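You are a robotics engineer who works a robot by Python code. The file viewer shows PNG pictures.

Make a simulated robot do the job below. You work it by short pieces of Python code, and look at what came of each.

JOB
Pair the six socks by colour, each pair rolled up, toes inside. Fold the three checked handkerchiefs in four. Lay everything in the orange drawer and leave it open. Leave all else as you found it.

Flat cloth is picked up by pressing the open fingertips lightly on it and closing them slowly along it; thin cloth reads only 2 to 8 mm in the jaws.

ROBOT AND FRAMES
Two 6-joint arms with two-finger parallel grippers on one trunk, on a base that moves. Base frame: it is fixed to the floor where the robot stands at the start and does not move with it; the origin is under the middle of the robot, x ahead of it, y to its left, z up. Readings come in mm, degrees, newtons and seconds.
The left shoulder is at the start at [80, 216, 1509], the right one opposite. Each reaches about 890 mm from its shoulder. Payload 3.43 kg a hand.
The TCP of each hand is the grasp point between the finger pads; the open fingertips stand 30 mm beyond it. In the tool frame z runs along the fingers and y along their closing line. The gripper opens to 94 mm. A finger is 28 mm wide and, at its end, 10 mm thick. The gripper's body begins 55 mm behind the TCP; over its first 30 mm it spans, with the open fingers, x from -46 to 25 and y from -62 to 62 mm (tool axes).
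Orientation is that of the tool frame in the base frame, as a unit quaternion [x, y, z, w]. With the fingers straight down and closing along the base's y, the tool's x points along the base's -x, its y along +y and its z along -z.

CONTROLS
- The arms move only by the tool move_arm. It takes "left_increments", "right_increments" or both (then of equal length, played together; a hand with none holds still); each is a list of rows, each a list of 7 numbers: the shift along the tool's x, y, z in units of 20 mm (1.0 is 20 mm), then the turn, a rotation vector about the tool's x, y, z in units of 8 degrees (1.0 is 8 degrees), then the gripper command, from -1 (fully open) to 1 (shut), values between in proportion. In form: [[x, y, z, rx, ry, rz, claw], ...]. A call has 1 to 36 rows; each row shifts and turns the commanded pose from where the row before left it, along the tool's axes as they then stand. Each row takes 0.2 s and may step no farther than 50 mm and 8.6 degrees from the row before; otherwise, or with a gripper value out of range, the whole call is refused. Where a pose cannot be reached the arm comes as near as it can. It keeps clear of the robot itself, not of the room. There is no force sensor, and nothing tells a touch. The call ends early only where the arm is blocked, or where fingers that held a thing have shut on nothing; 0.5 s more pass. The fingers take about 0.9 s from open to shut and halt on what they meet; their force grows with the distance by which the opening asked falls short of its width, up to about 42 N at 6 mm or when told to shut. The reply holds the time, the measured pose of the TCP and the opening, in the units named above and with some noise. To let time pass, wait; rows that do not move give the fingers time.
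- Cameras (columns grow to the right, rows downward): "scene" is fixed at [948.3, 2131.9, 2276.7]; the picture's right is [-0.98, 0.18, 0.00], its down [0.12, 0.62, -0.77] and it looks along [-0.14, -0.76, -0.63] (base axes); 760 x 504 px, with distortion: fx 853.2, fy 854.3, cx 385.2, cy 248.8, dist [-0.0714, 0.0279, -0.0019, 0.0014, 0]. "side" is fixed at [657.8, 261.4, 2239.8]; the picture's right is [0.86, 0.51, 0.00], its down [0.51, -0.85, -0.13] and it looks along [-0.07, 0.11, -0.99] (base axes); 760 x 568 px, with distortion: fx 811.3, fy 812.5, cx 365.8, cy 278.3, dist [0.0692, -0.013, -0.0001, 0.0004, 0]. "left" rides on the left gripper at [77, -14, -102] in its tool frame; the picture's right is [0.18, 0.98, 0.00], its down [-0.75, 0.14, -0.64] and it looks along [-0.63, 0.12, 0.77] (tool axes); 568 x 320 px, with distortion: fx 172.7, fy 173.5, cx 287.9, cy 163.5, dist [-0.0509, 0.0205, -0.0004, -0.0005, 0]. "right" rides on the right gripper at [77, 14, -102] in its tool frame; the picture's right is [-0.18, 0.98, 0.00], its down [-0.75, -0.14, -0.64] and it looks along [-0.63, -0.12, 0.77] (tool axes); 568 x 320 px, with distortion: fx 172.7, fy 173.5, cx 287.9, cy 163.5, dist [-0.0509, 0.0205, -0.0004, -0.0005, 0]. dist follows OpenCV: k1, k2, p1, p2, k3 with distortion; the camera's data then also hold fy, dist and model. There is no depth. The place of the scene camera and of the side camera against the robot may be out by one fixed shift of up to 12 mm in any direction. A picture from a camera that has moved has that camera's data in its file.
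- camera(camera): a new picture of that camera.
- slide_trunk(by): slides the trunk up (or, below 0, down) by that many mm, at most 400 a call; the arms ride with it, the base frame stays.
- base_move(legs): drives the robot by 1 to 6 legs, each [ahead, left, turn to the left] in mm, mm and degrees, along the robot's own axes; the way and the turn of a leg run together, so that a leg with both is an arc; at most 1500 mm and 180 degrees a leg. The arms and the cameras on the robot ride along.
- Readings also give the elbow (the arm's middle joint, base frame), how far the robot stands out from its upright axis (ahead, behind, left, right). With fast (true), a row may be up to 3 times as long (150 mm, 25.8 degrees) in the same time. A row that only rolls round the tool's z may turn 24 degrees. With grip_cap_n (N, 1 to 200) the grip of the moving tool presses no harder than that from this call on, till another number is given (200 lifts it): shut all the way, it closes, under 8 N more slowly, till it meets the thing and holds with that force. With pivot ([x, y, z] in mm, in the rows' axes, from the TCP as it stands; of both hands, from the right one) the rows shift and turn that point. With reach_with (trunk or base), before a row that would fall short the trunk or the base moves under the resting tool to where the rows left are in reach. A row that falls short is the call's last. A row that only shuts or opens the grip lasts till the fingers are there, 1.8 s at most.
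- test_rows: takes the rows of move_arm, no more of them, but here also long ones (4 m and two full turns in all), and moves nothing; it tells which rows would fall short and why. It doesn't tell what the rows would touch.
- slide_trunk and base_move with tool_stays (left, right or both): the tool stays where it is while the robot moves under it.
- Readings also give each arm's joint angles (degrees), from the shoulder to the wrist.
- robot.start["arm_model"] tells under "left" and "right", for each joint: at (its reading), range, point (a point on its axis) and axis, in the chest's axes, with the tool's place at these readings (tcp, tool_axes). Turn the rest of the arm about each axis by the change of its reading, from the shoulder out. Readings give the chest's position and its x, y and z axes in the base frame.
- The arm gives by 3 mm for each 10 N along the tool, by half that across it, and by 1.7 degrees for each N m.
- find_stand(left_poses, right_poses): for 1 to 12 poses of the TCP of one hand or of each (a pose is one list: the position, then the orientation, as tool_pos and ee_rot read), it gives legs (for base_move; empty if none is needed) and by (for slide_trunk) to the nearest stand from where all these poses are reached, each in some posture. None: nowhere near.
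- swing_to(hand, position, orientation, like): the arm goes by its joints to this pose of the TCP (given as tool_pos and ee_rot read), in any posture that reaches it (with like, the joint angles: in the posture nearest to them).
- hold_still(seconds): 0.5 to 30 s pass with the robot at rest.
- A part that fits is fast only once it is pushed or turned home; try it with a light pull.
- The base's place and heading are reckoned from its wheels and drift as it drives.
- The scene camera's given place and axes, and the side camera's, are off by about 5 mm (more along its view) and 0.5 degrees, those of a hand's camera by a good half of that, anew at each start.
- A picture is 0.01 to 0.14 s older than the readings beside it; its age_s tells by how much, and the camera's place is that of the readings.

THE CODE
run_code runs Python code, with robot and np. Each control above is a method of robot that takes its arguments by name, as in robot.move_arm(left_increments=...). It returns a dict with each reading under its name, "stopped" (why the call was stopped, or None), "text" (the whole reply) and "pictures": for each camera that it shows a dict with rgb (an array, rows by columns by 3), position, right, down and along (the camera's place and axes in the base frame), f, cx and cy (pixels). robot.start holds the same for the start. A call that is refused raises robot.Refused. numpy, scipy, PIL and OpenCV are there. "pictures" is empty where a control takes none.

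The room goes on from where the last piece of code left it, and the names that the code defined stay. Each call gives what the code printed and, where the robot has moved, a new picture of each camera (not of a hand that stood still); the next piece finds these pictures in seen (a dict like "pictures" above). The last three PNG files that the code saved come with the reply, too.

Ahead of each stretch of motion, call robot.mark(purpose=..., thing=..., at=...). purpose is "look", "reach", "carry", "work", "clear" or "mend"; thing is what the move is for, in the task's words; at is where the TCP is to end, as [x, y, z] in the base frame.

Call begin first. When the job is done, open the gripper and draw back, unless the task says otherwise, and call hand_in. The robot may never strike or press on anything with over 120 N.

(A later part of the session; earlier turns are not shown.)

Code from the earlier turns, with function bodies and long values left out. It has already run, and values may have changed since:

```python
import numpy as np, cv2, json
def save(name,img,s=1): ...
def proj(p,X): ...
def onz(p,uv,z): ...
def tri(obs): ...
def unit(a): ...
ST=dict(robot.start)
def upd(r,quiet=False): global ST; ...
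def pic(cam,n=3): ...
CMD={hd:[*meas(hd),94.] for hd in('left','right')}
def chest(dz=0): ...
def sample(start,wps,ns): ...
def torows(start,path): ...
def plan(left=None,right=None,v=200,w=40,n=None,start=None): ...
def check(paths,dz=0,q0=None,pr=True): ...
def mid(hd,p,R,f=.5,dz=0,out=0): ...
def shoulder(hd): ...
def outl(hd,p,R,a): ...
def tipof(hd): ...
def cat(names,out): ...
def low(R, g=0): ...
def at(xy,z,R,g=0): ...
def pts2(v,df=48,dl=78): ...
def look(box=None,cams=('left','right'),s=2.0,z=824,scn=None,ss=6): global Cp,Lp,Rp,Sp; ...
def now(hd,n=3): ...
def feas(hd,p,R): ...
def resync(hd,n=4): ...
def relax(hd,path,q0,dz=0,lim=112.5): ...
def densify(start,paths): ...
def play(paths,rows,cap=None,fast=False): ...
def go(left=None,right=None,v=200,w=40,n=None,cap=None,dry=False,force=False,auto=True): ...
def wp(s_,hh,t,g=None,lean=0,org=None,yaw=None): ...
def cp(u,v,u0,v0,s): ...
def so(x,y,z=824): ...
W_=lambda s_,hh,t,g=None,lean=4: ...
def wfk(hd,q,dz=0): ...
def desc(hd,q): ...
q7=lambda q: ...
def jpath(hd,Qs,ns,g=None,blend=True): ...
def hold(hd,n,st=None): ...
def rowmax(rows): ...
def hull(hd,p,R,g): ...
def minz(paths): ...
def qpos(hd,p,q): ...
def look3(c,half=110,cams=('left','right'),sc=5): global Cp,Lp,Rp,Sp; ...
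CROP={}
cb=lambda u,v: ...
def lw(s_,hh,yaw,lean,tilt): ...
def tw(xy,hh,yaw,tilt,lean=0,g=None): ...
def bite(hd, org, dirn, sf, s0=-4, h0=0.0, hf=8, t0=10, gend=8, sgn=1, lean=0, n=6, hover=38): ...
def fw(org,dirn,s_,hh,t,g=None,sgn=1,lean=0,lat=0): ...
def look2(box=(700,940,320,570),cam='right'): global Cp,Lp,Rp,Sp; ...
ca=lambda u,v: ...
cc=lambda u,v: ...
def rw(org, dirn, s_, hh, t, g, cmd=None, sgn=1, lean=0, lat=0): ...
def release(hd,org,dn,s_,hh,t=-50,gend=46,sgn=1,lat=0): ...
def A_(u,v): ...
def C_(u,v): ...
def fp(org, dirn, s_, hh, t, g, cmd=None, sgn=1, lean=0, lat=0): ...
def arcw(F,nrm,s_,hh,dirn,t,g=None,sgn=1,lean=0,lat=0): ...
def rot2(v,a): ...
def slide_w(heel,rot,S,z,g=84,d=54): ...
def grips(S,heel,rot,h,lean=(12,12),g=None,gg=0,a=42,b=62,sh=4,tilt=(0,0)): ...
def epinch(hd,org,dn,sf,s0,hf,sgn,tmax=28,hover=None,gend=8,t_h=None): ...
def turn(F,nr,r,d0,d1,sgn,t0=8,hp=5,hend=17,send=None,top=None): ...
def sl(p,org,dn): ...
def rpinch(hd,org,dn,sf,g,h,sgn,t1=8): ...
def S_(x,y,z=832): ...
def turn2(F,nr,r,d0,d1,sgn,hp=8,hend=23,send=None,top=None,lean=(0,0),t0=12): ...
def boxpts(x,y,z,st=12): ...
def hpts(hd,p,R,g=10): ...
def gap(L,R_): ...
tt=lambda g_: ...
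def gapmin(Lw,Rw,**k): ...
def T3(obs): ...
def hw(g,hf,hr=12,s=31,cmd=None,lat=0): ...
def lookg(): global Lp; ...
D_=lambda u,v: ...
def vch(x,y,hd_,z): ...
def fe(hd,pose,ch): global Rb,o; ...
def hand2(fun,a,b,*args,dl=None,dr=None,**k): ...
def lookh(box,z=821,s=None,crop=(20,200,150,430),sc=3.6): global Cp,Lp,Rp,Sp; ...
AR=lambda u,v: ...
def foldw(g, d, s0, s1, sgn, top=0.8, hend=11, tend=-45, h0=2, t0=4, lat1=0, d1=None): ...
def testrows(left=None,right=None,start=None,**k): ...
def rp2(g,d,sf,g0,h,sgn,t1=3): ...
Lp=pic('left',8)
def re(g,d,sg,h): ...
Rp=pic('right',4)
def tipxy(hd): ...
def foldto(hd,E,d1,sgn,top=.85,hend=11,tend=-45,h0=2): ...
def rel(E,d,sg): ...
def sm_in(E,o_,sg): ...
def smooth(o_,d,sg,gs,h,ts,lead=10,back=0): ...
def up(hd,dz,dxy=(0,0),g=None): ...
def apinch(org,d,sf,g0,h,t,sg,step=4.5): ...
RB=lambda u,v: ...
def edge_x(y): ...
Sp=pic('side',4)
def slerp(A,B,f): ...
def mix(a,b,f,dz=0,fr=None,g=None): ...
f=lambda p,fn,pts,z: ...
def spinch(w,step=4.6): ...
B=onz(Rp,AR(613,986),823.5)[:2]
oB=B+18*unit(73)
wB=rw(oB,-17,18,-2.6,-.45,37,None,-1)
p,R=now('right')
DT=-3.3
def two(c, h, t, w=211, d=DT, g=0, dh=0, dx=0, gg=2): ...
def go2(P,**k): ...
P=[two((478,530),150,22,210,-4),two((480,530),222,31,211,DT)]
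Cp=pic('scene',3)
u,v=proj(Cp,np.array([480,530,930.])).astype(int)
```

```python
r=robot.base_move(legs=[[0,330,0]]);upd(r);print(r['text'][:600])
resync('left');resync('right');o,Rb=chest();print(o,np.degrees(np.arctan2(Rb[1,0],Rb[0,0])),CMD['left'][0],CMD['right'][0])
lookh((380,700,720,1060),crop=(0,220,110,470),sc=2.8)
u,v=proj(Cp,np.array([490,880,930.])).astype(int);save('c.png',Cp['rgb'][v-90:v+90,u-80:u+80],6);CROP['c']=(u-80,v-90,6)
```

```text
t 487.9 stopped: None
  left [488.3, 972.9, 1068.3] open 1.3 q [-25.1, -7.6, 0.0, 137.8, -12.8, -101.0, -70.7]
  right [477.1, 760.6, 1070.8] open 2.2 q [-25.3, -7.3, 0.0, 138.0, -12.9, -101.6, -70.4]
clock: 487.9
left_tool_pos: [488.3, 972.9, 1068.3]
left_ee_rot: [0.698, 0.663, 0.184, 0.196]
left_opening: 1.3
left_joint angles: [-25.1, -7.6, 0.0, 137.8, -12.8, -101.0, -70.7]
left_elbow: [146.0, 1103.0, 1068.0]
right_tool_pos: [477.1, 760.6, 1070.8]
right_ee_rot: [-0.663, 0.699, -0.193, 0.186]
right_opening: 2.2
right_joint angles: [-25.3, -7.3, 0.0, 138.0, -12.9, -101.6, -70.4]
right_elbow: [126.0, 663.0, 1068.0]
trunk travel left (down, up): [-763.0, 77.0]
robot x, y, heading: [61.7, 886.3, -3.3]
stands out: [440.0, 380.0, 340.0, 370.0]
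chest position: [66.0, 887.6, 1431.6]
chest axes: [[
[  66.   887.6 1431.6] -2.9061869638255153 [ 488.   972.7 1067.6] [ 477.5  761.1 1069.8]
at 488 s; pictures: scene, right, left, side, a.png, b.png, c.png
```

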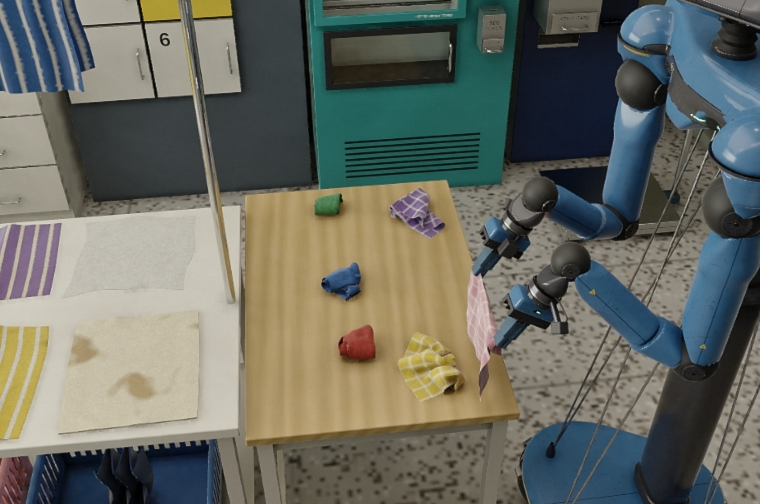

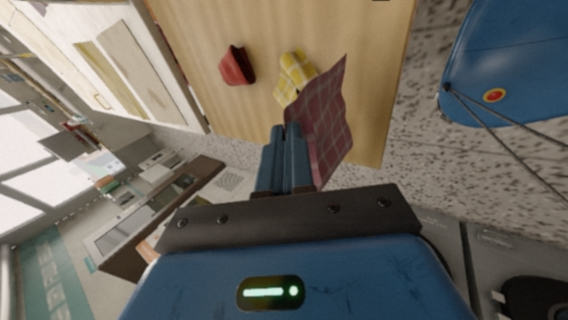

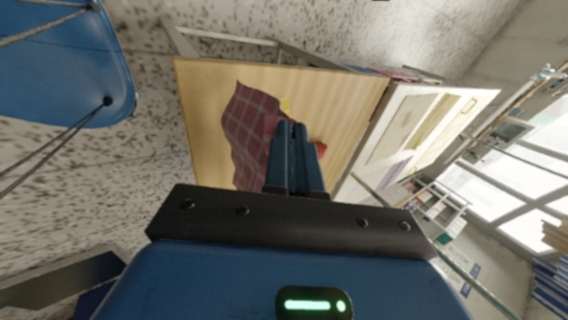

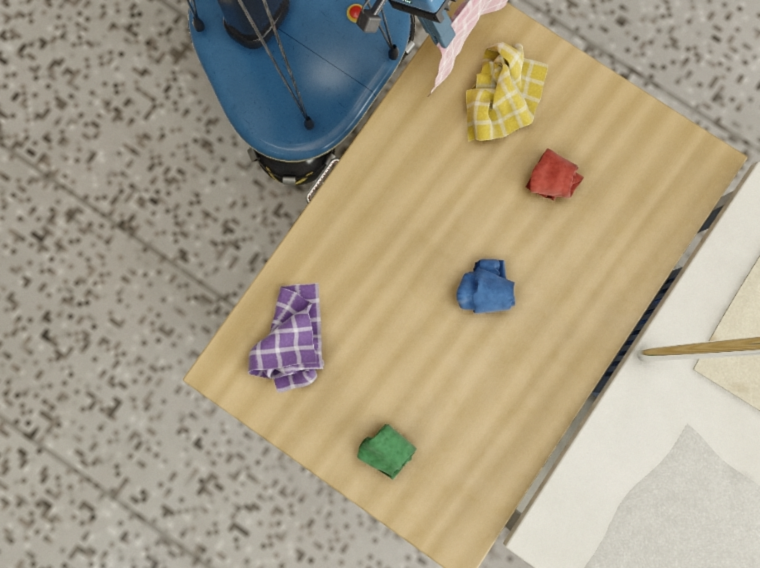

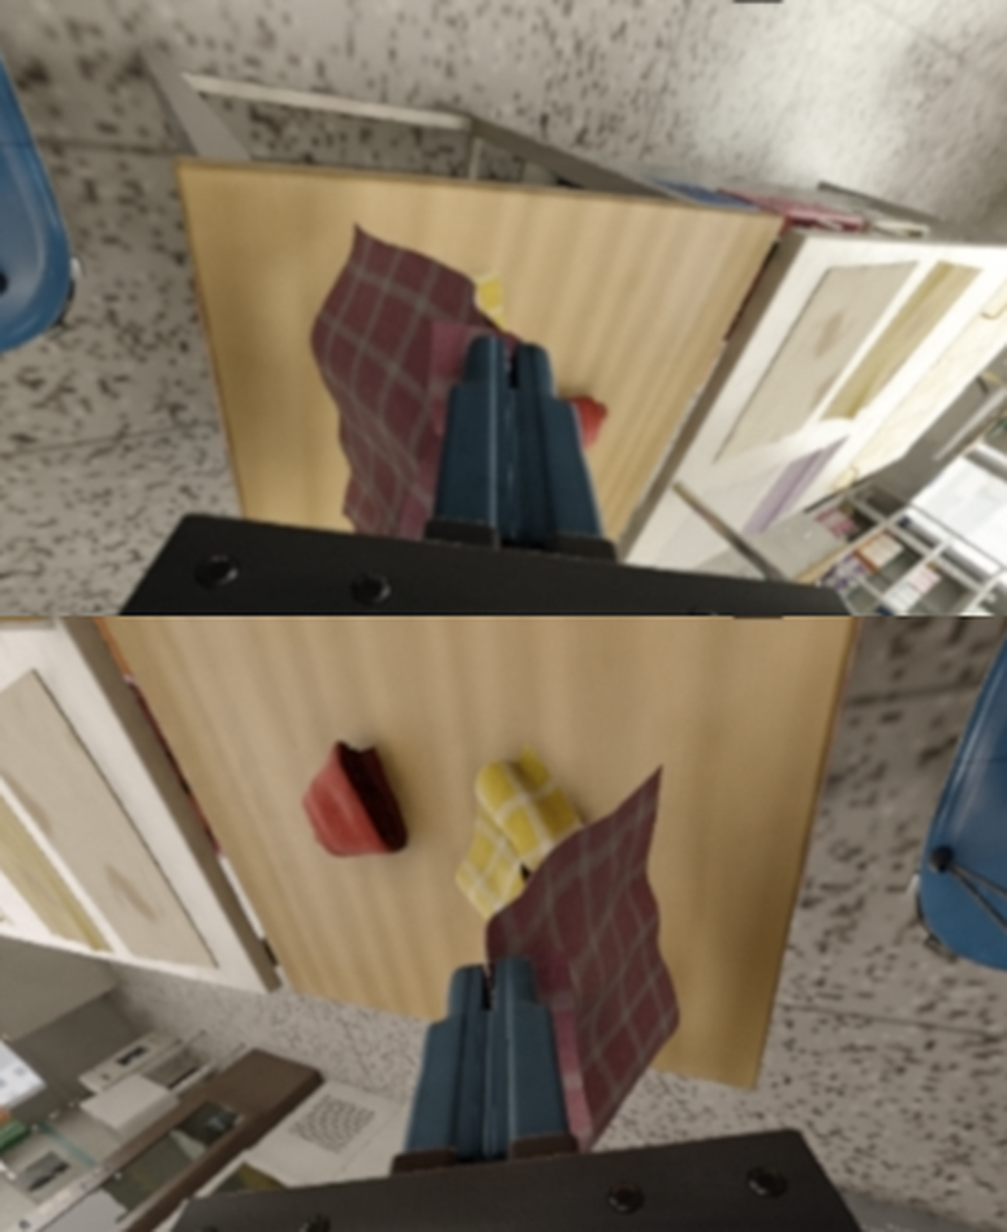

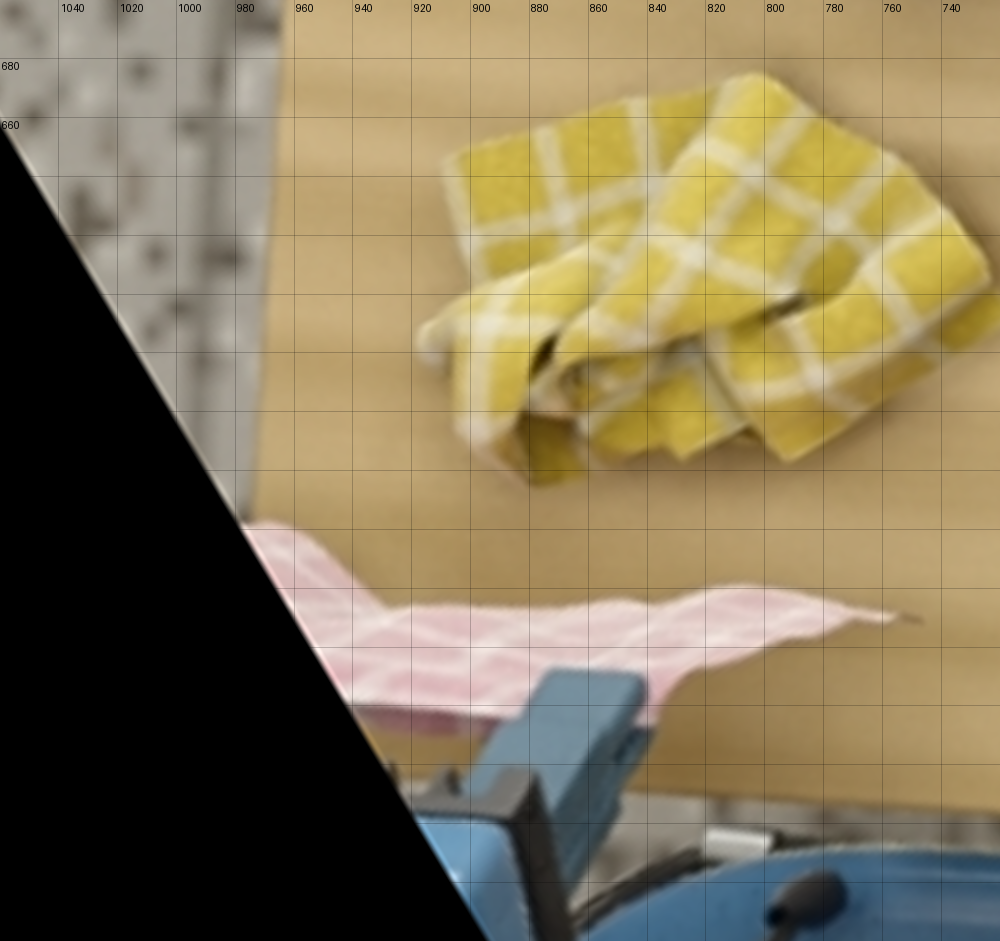

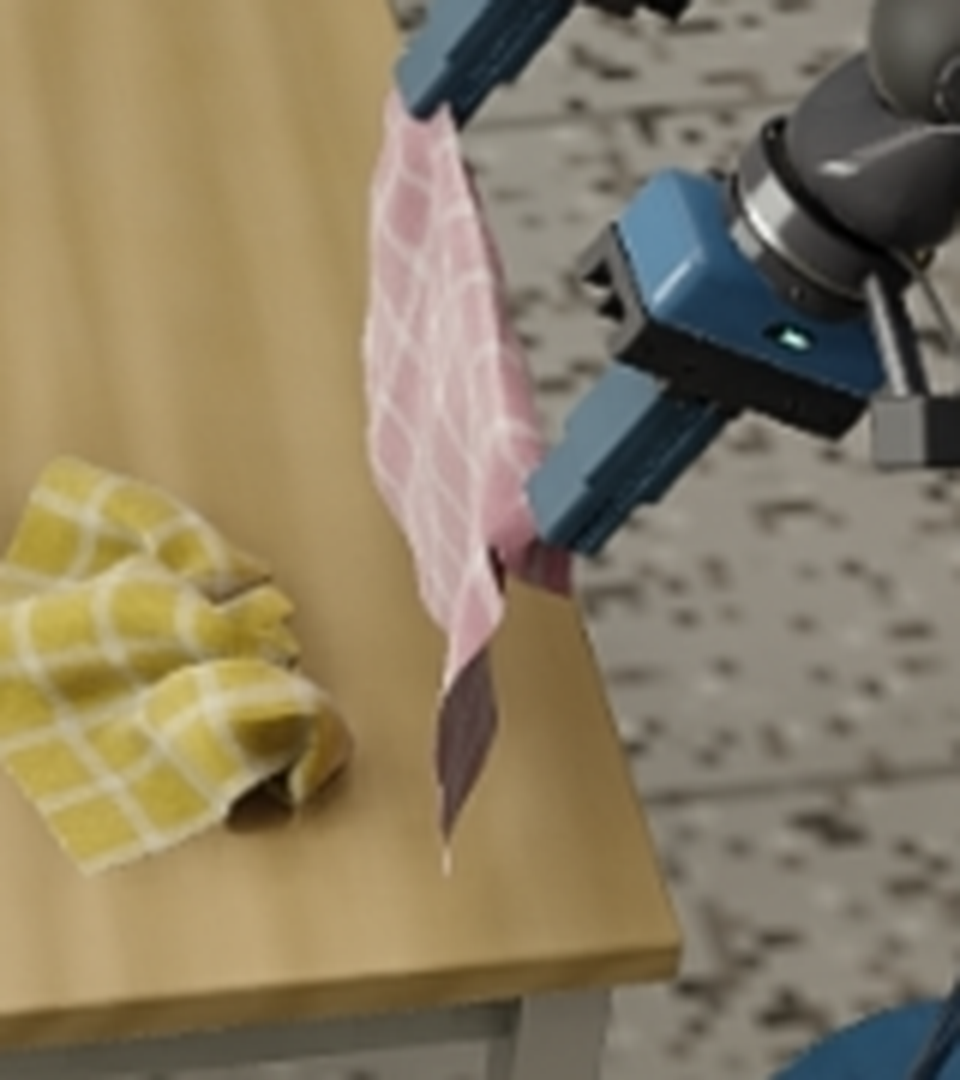

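```python
print('corner L',onz(Lp,A_(177,165),820),'R',onz(Rp,AR(756,1087),820),'tri',tri([(Lp,A_(177,165)),(Rp,AR(756,1087))]),'scene',onz(Cp,C_(680,945),820))
print('left edge L',f(Lp,A_,[(300,175),(500,191)],820),'near edge L',f(Lp,A_,[(205,330),(240,500)],820),'near edge R',f(Rp,AR,[(853,620),(800,870)],820))
print('low left',tri([(Lp,A_(356,226)),(Cp,C_(447,875))]))
print('low right',tri([(Rp,AR(662,766)),(Sp,S_(490,747,821))]))
print('yellow A', onz(Lp,A_(497,270),821), 'yellow B',onz(Rp,AR(528,745),822))
```

```text
corner L [439.5 978.7 820. ] R [438.5 976.  820. ] tri (array([439.2, 978.2, 817.4]), [np.float64(0.4), np.float64(0.4)]) scene [438.2 987.4 820. ]
left edge L [[500.9, 974.6], [639.8, 966.0]] near edge L [[431.7, 886.2], [422.4, 733.0]] near edge R [[422.7, 694.9], [429.1, 803.5]]
low left (array([522. , 956.4, 845.9]), [np.float64(3.5), np.float64(3.5)])
low right (array([495.1, 732.3, 863.5]), [np.float64(0.1), np.float64(0.1)])
yellow A [646.  907.8 821. ] yellow B [594.5 714.7 822. ]
at 488 s; pictures: none, as the robot has not moved
```

```python
def ex(y): return 438.5+(y-978)*.057
def ey(x): return 978-.058*(x-438.5)
C0_=np.array([ex(882),882.])   # point of the table's near edge under the cloth's middle
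print(C0_, 'left hand y',(C0_+unit(DT+90)*105.5))
def tw(s,h,t,dh=0,dx=0,w=211,g=0,gg=2,lat=0): return two(C0_+unit(DT)*s+unit(DT+90)*lat,h,t,w,DT,g,dh,dx,gg)
P=[tw(20,208,34,5,lat=-6),tw(-24,196,38,7),tw(-30,150,34,7),tw(-18,128,28,7)]
go2(P,n=[2,2,2,1],dry=True)
testrows([p[0] for p in P],[p[1] for p in P],n=[2,2,2,1])
```

```text
[433. 882.] left hand y [439.1 987.3]
left rows 7 err 0.1@6 qmin [-39. -31. 136. -23. -98. -69.] qmax [-27. -12. 146. -14. -81. -55.] dq 7.0 elbowz 1069
right rows 7 err 0.1@6 qmin [-47. -28. 132. -27. -98. -67.] qmax [-29. -12. 142. -15. -83. -47.] dq 7.0 elbowz 1070
7 every row is in reach
at 488 s; pictures: scene, side
```

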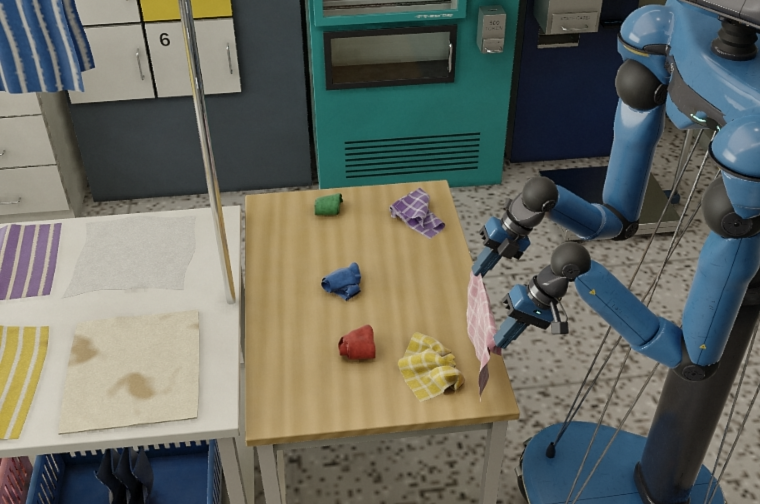

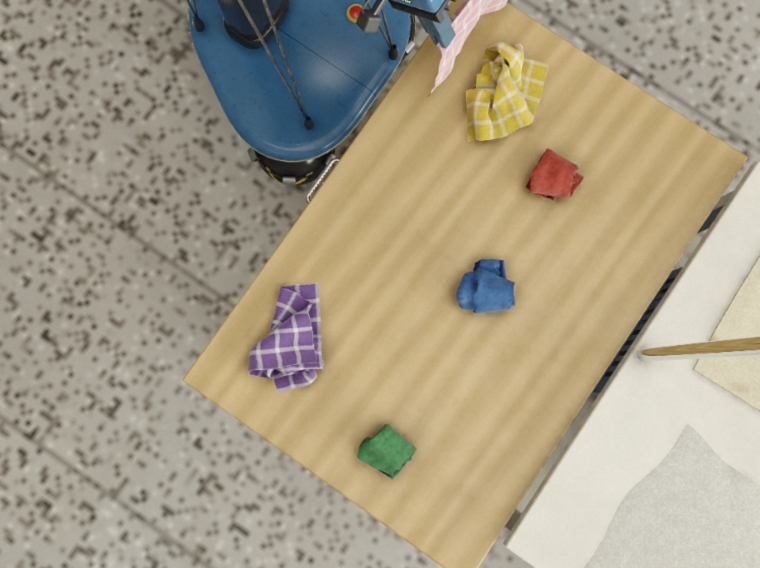

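```python
P=[tw(20,208,34,5,lat=-6),tw(-24,196,38,7),tw(-30,150,34,7),tw(-5,126,27,7,1),tw(55,108,16,6,4),tw(108,90,8,5,5)]
robot.mark(purpose='work',thing='pink checked handkerchief',at=P[-1][0][0].round().tolist())
go2(P,n=[2,2,2,2,3,3])
def lookc(box=(380,640,720,1040),z=821,crop=(0,220,110,470),sc=2.8,cz=860,cs=(70,70,7)):
    lookh(box,z=z,crop=crop,sc=sc)
    u,v=proj(Cp,np.array([(box[0]+box[1])/2,(box[2]+box[3])/2,cz])).astype(int);u0=max(u-cs[0],0);v0=max(v-cs[1],0);save('c.png',Cp['rgb'][v0:v+cs[1],u0:u+cs[0]],cs[2]);CROP['c']=(u0,v0,cs[2])
lookc()
```

```text
left rows 14 err 0.0@7 qmin [ -39.  -31.  105.  -23. -102.  -76.] qmax [-15.   5. 146.  -2. -81. -55.] dq 7.0 elbowz 1067
right rows 14 err 0.0@2 qmin [ -47.  -28.  104.  -27. -101.  -71.] qmax [-19.   4. 142.  -3. -83. -47.] dq 7.0 elbowz 1068
  left t 491.2 [547.3 980.3 944.9] dev [ 0.5 -0.8  0.3] rot 0.3 open 1.3 q [ -15.    5.  105.   -2. -102.  -76.] chest z 1431.6
  right t 491.2 [525.  769.7 935.2] dev [ 0.4 -1.3  0.6] rot 0.4 open 2.2 q [ -19.    4.  104.   -2. -101.  -71.] chest z 1431.6
at 492 s; pictures: scene, right, left, side, a.png, b.png, c.png
```

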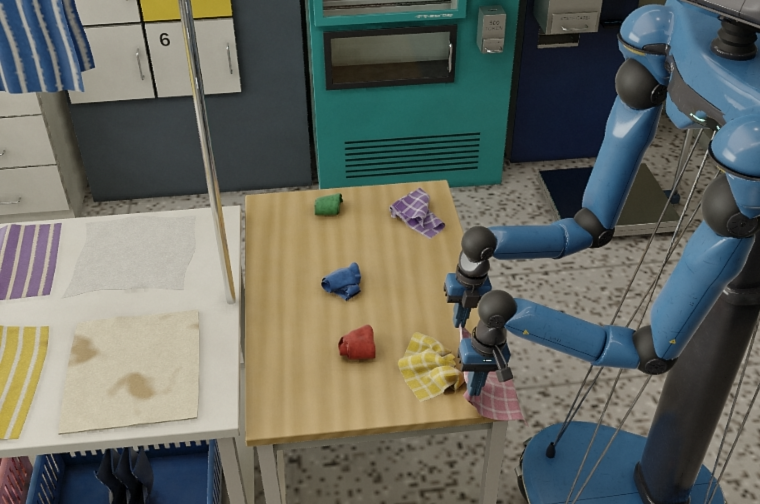

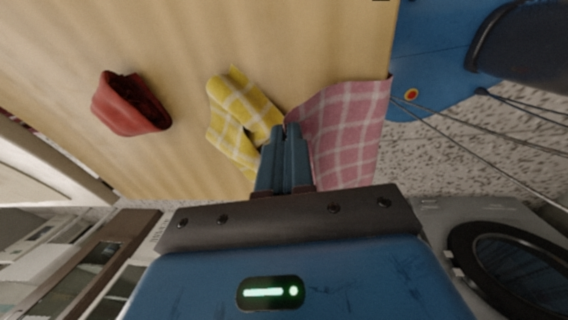

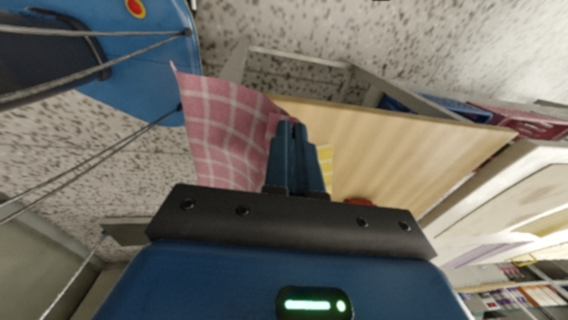

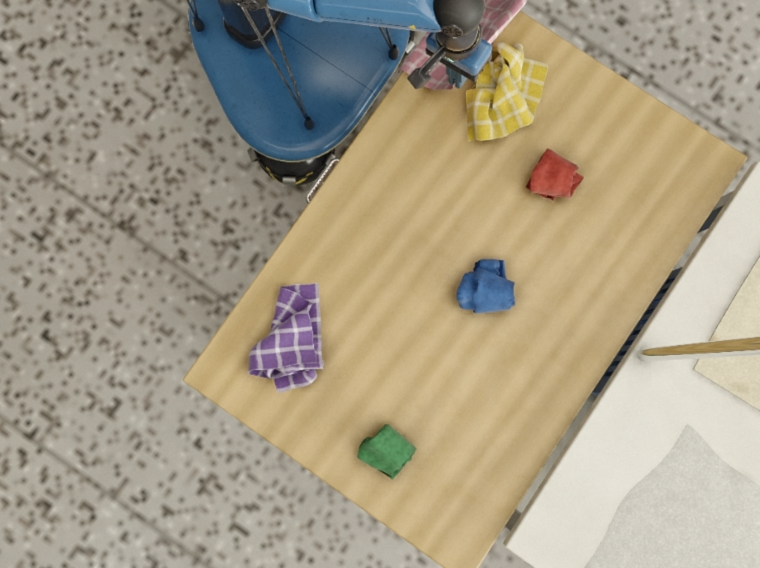

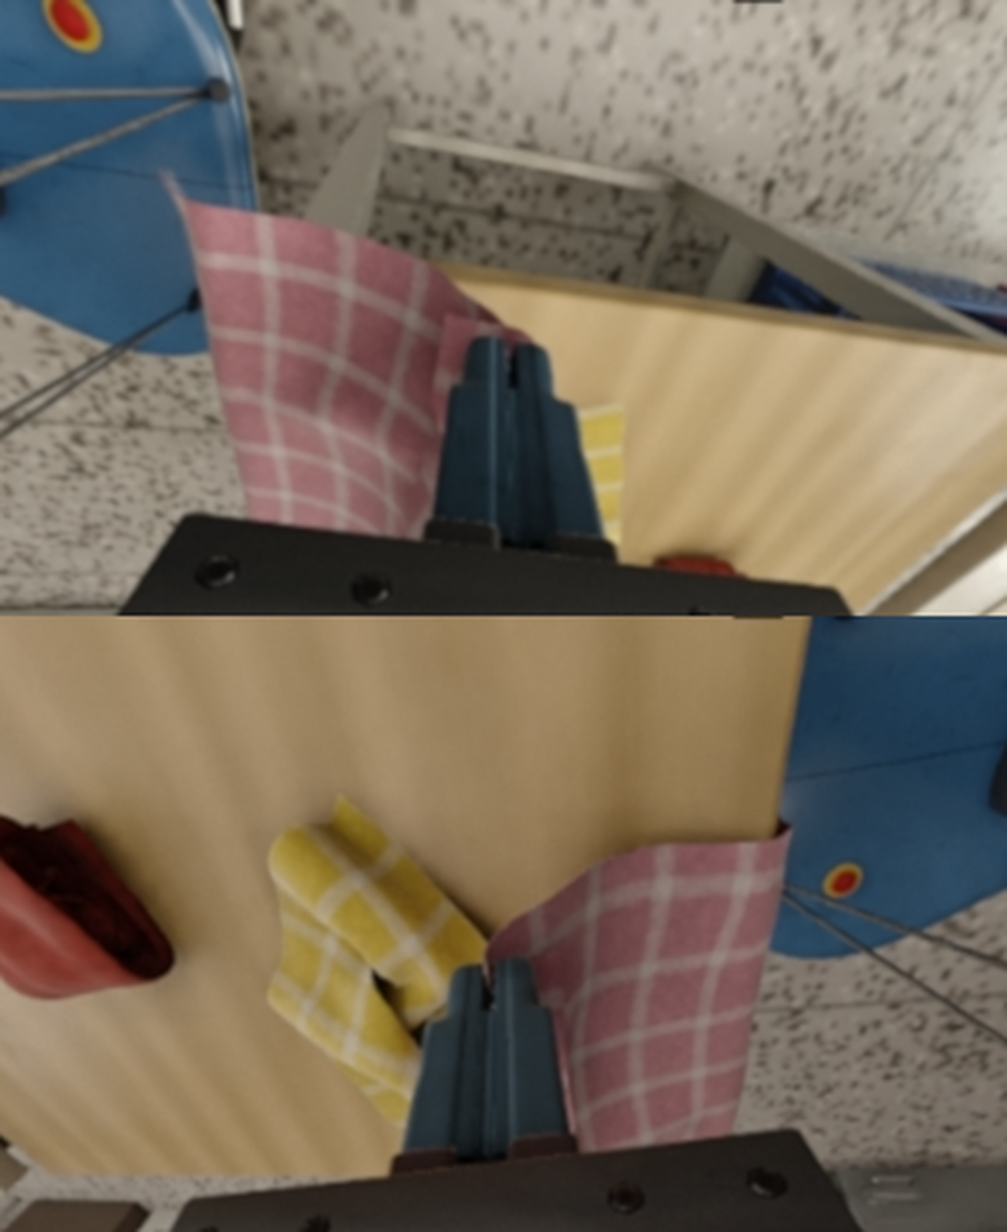

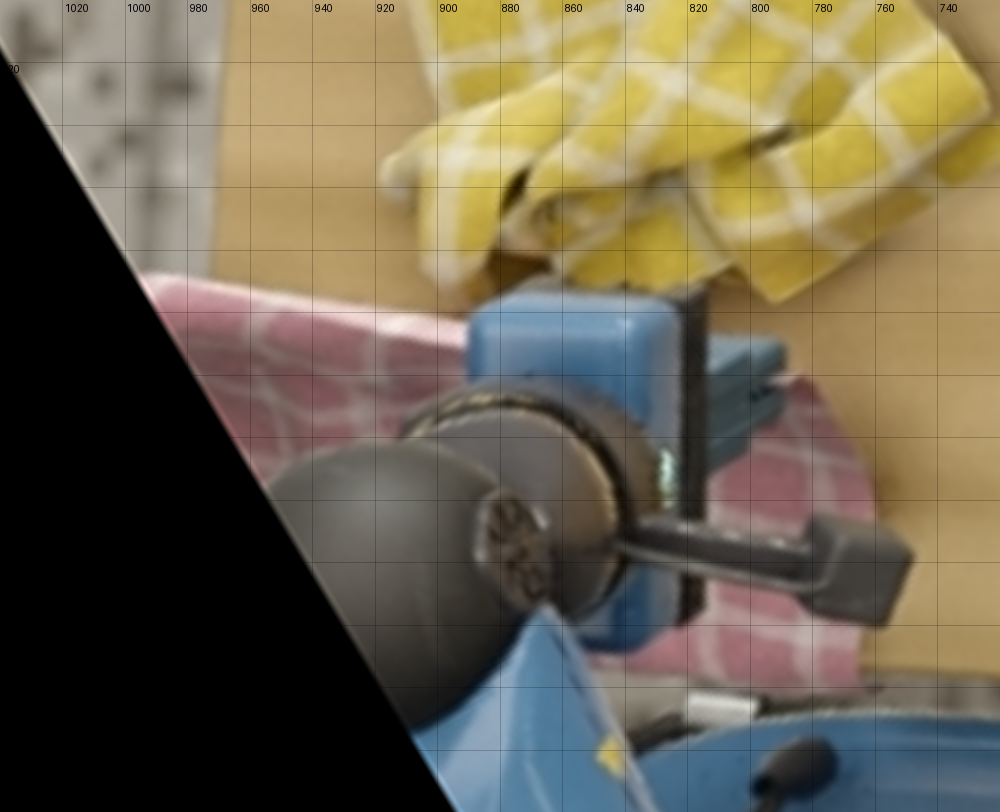

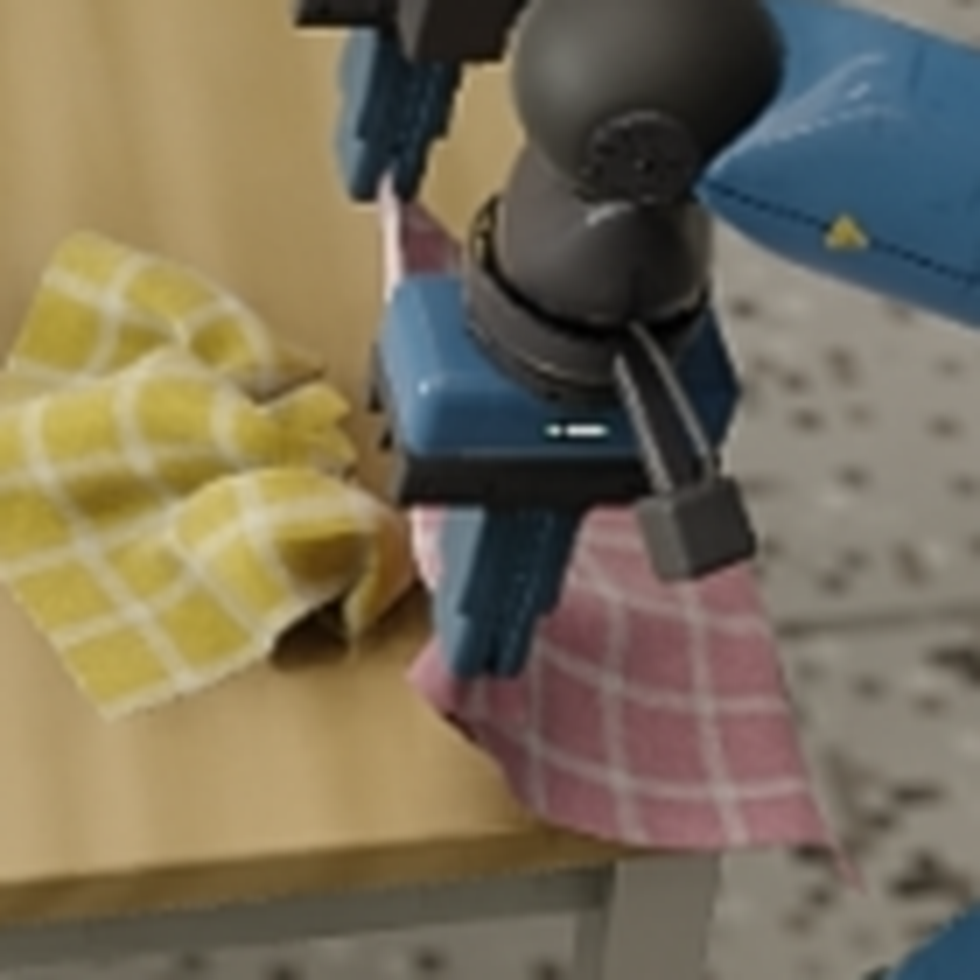

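```python
print('corner',tri([(Lp,A_(162,172)),(Cp,C_(862,888))]))
print('bend',tri([(Lp,A_(184,198)),(Cp,C_(822,838))]))
print('stripe2 end',tri([(Lp,A_(264,215)),(Cp,C_(730,845))]),'stripe3 end',tri([(Lp,A_(346,235)),(Cp,C_(627,845))]))
print('L stripes',f(Lp,A_,[(268,268),(272,345),(275,400),(205,260),(225,390)],821.5))
print('R stripes',f(Rp,AR,[(748,845),(740,880),(718,975),(668,845),(664,885),(786,840),(772,940),(750,1070)],821.5))
save('a.png',Rp['rgb'][55:130,330:420],10);save('b.png',Lp['rgb'][45:130,155:260],9)
```

```text
corner (array([418.5, 999.9, 788.2]), [np.float64(0.1), np.float64(0.1)])
bend (array([433.3, 996.1, 811.3]), [np.float64(0.3), np.float64(0.3)])
stripe2 end (array([462.1, 991.3, 808.9]), [np.float64(0.9), np.float64(0.9)]) stripe3 end (array([495.4, 987. , 812.2]), [np.float64(1.6), np.float64(1.6)])
L stripes [[464.4, 973.3], [460.0, 936.5], [456.2, 905.0], [439.6, 975.1], [433.2, 910.5]]
R stripes [[436.3, 765.8], [438.5, 779.5], [445.7, 823.4], [466.8, 760.0], [468.9, 776.1], [422.4, 766.6], [423.4, 809.1], [426.8, 885.3]]
at 492 s; pictures: a.png, b.png
```

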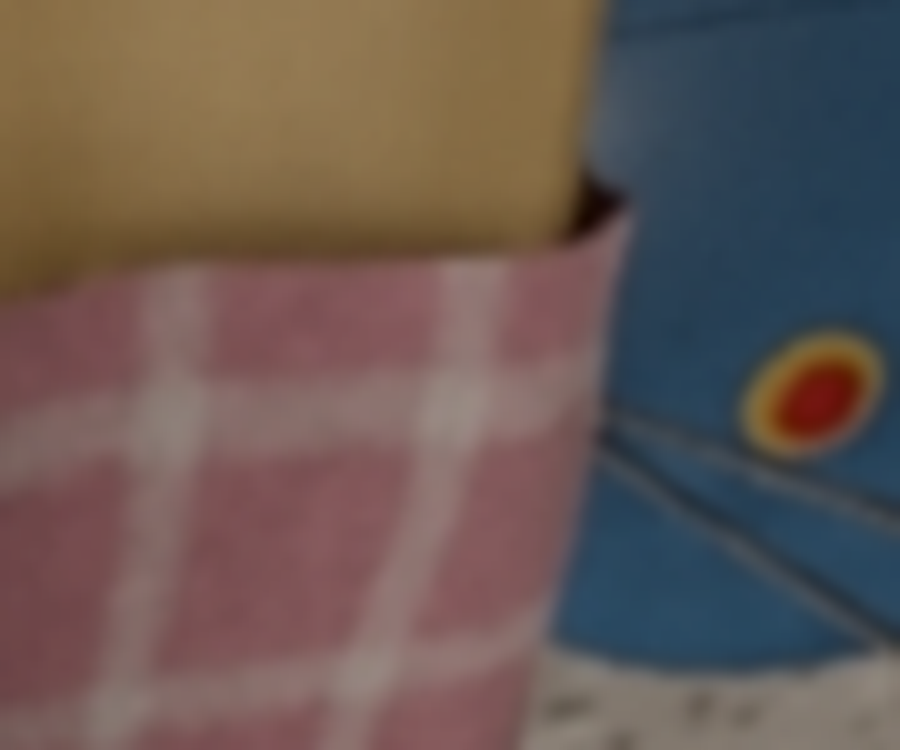

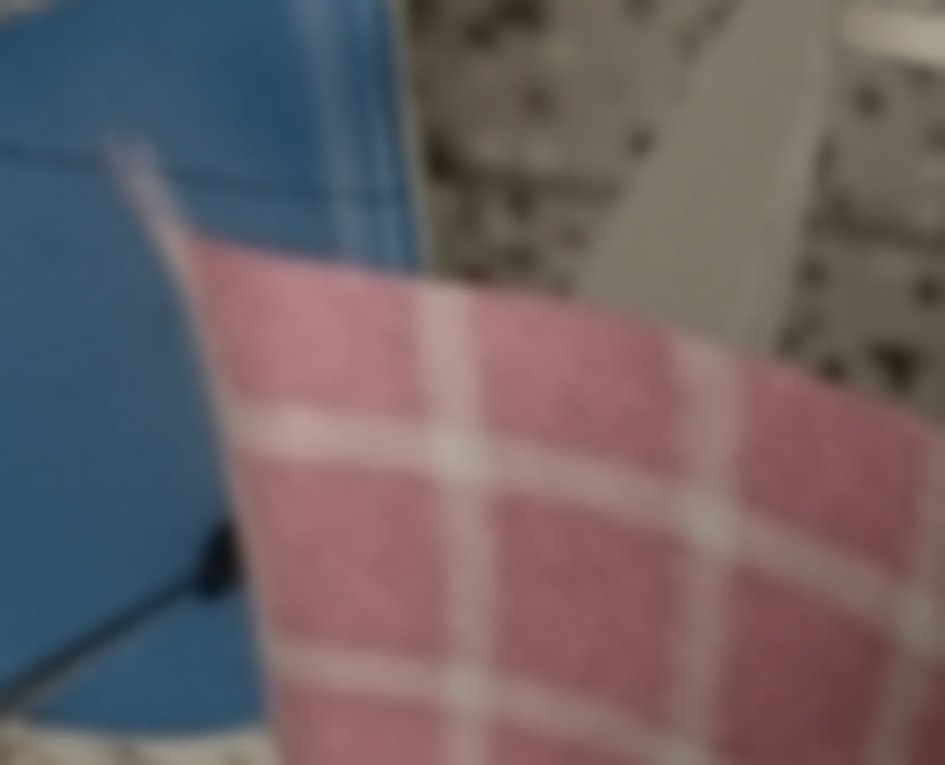

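```python
P=[tw(134,99,5,5,0,lat=-4)]
robot.mark(purpose='work',thing='pink checked handkerchief',at=P[-1][0][0].round().tolist())
go2(P,n=[3])
lookc()
```

```text
left rows 3 err 0.2@2 qmin [ -14.    6.  100.   -2. -106.  -77.] qmax [ -14.   10.  104.   -1. -103.  -76.] dq 2.0 elbowz 1076
right rows 3 err 0.2@2 qmin [ -19.    6.   98.   -2. -104.  -73.] qmax [ -17.   11.  103.   -2. -102.  -72.] dq 3.0 elbowz 1075
  left t 493.2 [570.  974.7 955.4] dev [ 1.  -1.1  1.6] rot 0.3 open 1.3 q [ -14.   10.  100.   -1. -106.  -77.] chest z 1431.6
  right t 493.2 [557.  763.4 945.2] dev [ 0.1 -1.8  1.4] rot 0.1 open 2.2 q [ -16.   11.   98.   -2. -104.  -74.] chest z 1431.6
at 494 s; pictures: scene, right, left, side, a.png, b.png, c.png
```

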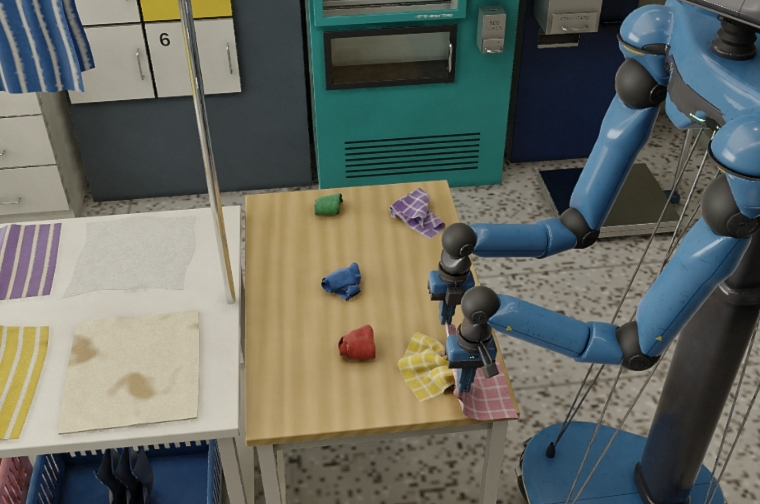

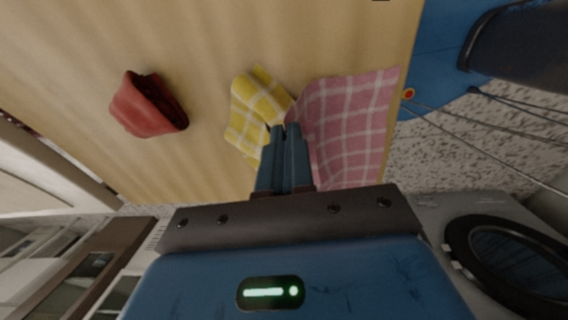

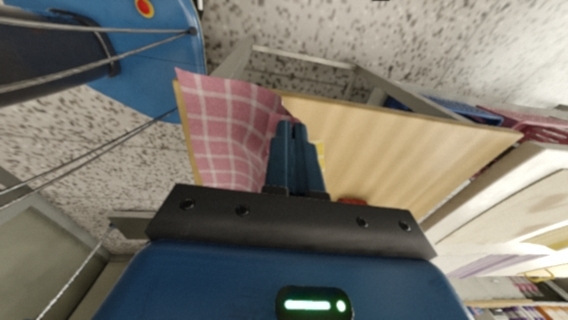

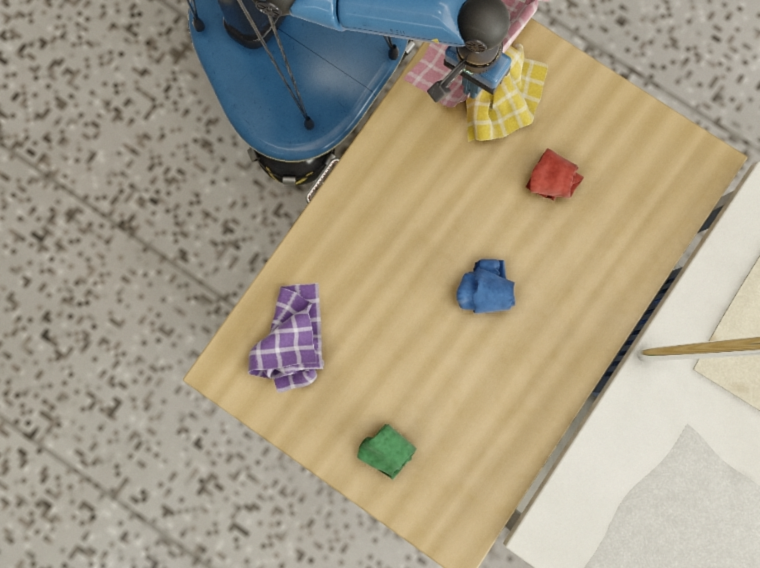

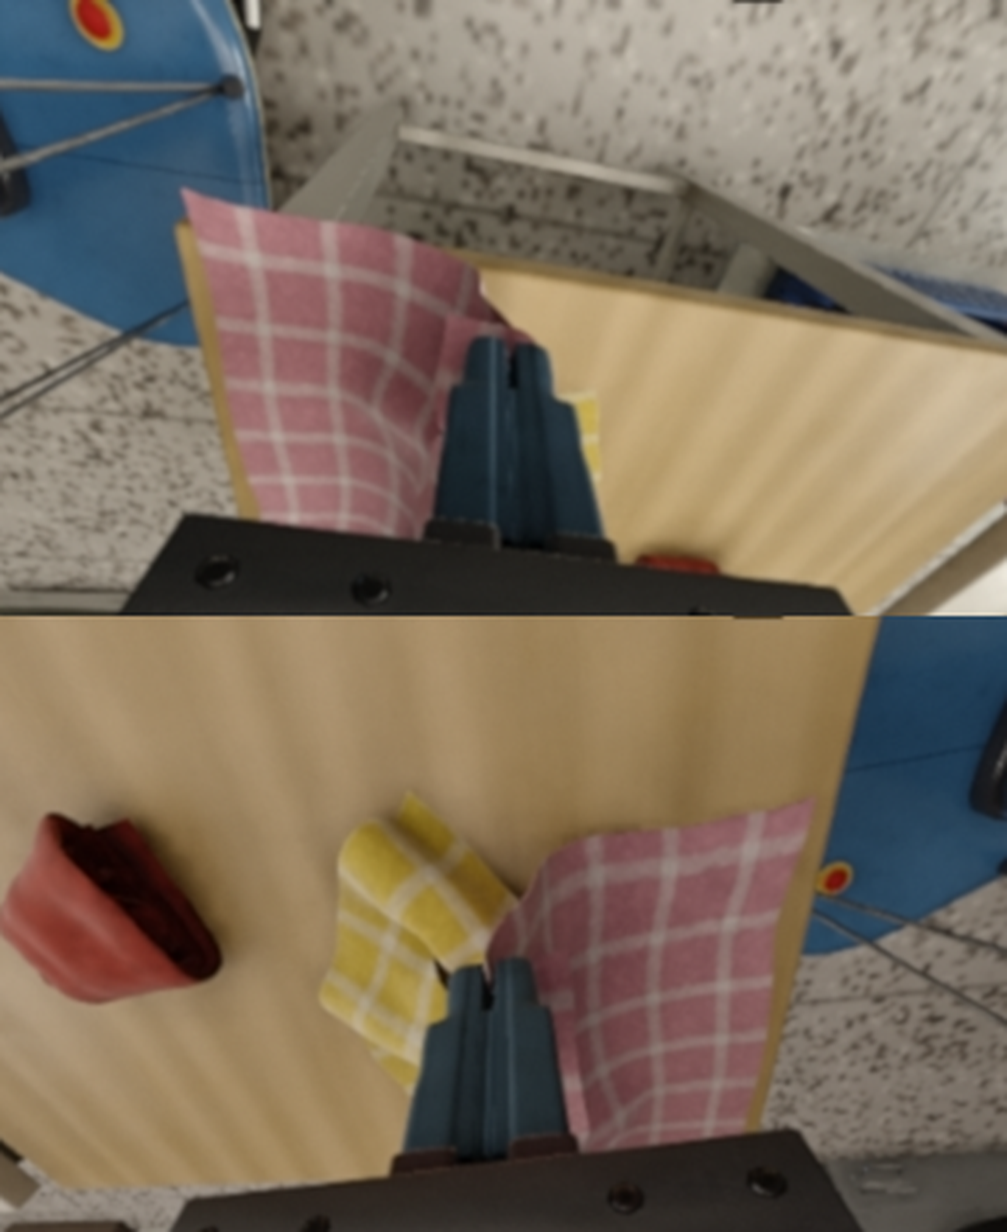

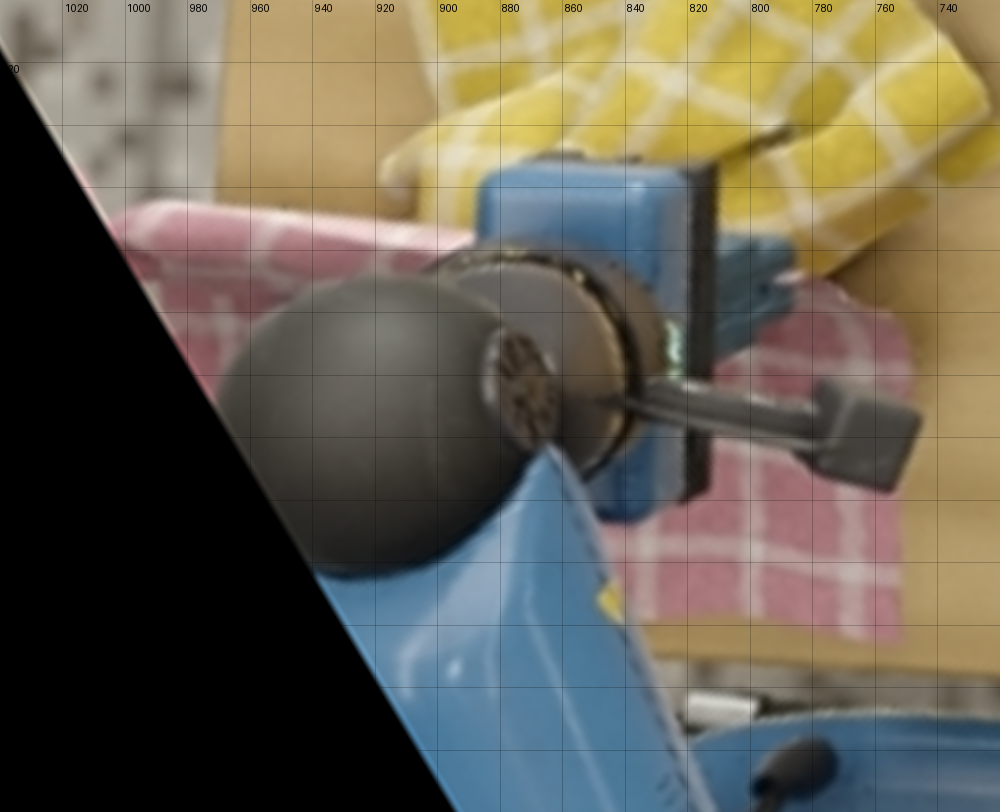

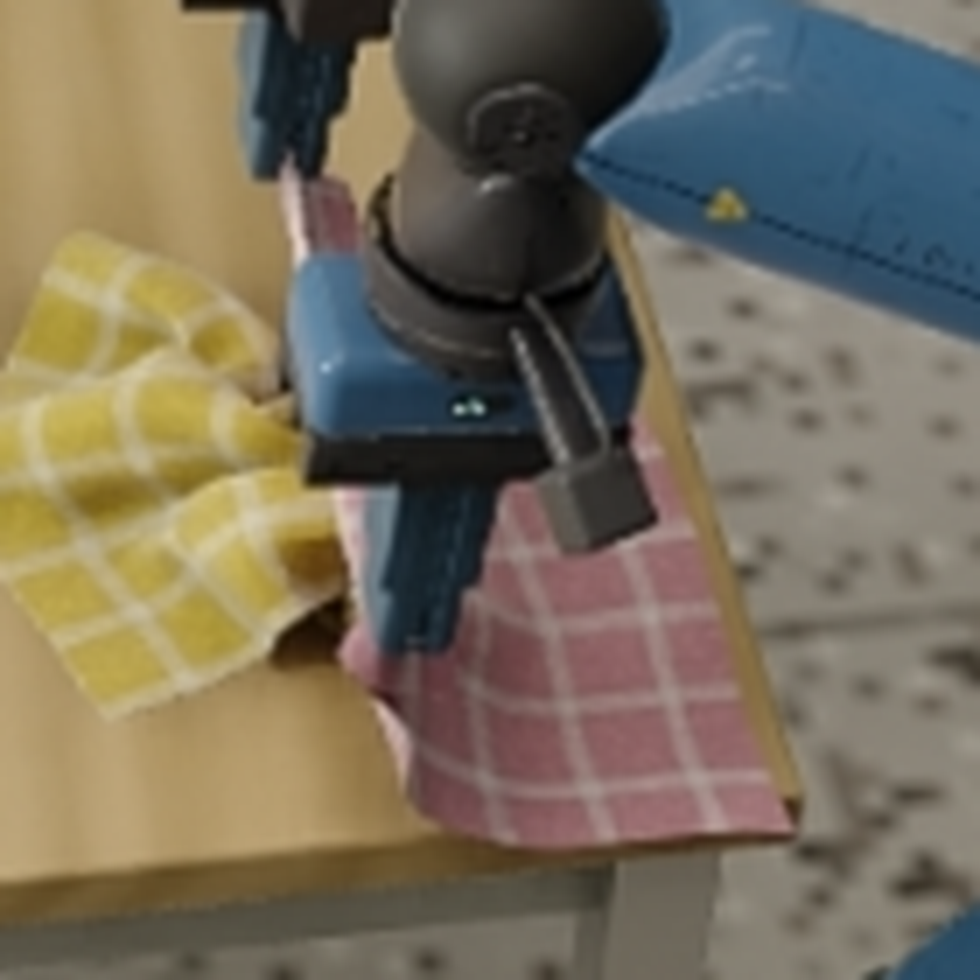

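```python
for a,b in (((182,188),(795,832)),((242,208),(700,835)),((328,221),(608,843)),((402,235),(505,841))):print(tri([(Lp,A_(*a)),(Cp,C_(*b))]))
print('L',f(Lp,A_,[(250,255),(258,330),(266,388),(200,248),(218,325),(232,385),(333,268),(336,337)],821.5))
print('R',f(Rp,AR,[(815,798),(757,812),(670,826),(595,836),(750,850),(736,922),(778,905),(770,980),(755,1100)],821.5))
```

```text
(array([440.3, 989.8, 807.9]), [np.float64(1.0), np.float64(1.0)])
(array([467.2, 984.6, 808.4]), [np.float64(1.9), np.float64(1.9)])
(array([500.3, 982.4, 808.2]), [np.float64(2.0), np.float64(2.0)])
(array([534.6, 983. , 818.8]), [np.float64(2.1), np.float64(2.1)])
L [[469.4, 968.4], [466.3, 931.8], [464.4, 898.0], [448.6, 969.7], [447.8, 933.2], [447.1, 898.9], [505.3, 965.5], [503.8, 930.6]]
R [[434.9, 751.3], [456.5, 751.9], [490.8, 750.2], [521.8, 747.7], [458.2, 766.6], [462.2, 798.5], [444.3, 793.7], [443.9, 832.9], [443.9, 917.0]]
at 494 s; pictures: none, as the robot has not moved
```

```python
k=dict(w=208,lat=-7.5)
P=[tw(134,74,2,6,0,w=210,lat=-5),tw(112,66,0,6,-3,w=209,lat=-6),tw(84,55,-4,4,-6,**k),tw(59,37,-10,2,-8,**k),tw(55,18,-10,0,-8,**k),tw(60,5,-4,0,-8,**k)]
robot.mark(purpose='work',thing='pink checked handkerchief',at=P[-1][0][0].round().tolist())
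go2(P,n=[2,1,1,2,1,2])
lookc()
```

```text
left rows 9 err 0.3@0 qmin [ -16.    2.   91.   -1. -109.  -77.] qmax [-14.  12.  97.   3. -98. -74.] dq 4.0 elbowz 1071
right rows 9 err 0.3@0 qmin [ -18.    5.   87.   -1. -108.  -74.] qmax [-16.  12.  95.   3. -98. -72.] dq 4.0 elbowz 1074
  left t 496.0 [491.6 974.8 856.8] dev [ 0.  -0.5  1.8] rot 0.2 open 1.3 q [-16.   2.  93.   1. -98. -74.] chest z 1431.6
  right t 496.0 [495.3 765.5 856.6] dev [-0.3 -1.2  1.6] rot 0.3 open 2.2 q [-18.   5.  89.   1. -98. -72.] chest z 1431.6
at 496 s; pictures: scene, right, left, side, a.png, b.png, c.png
```

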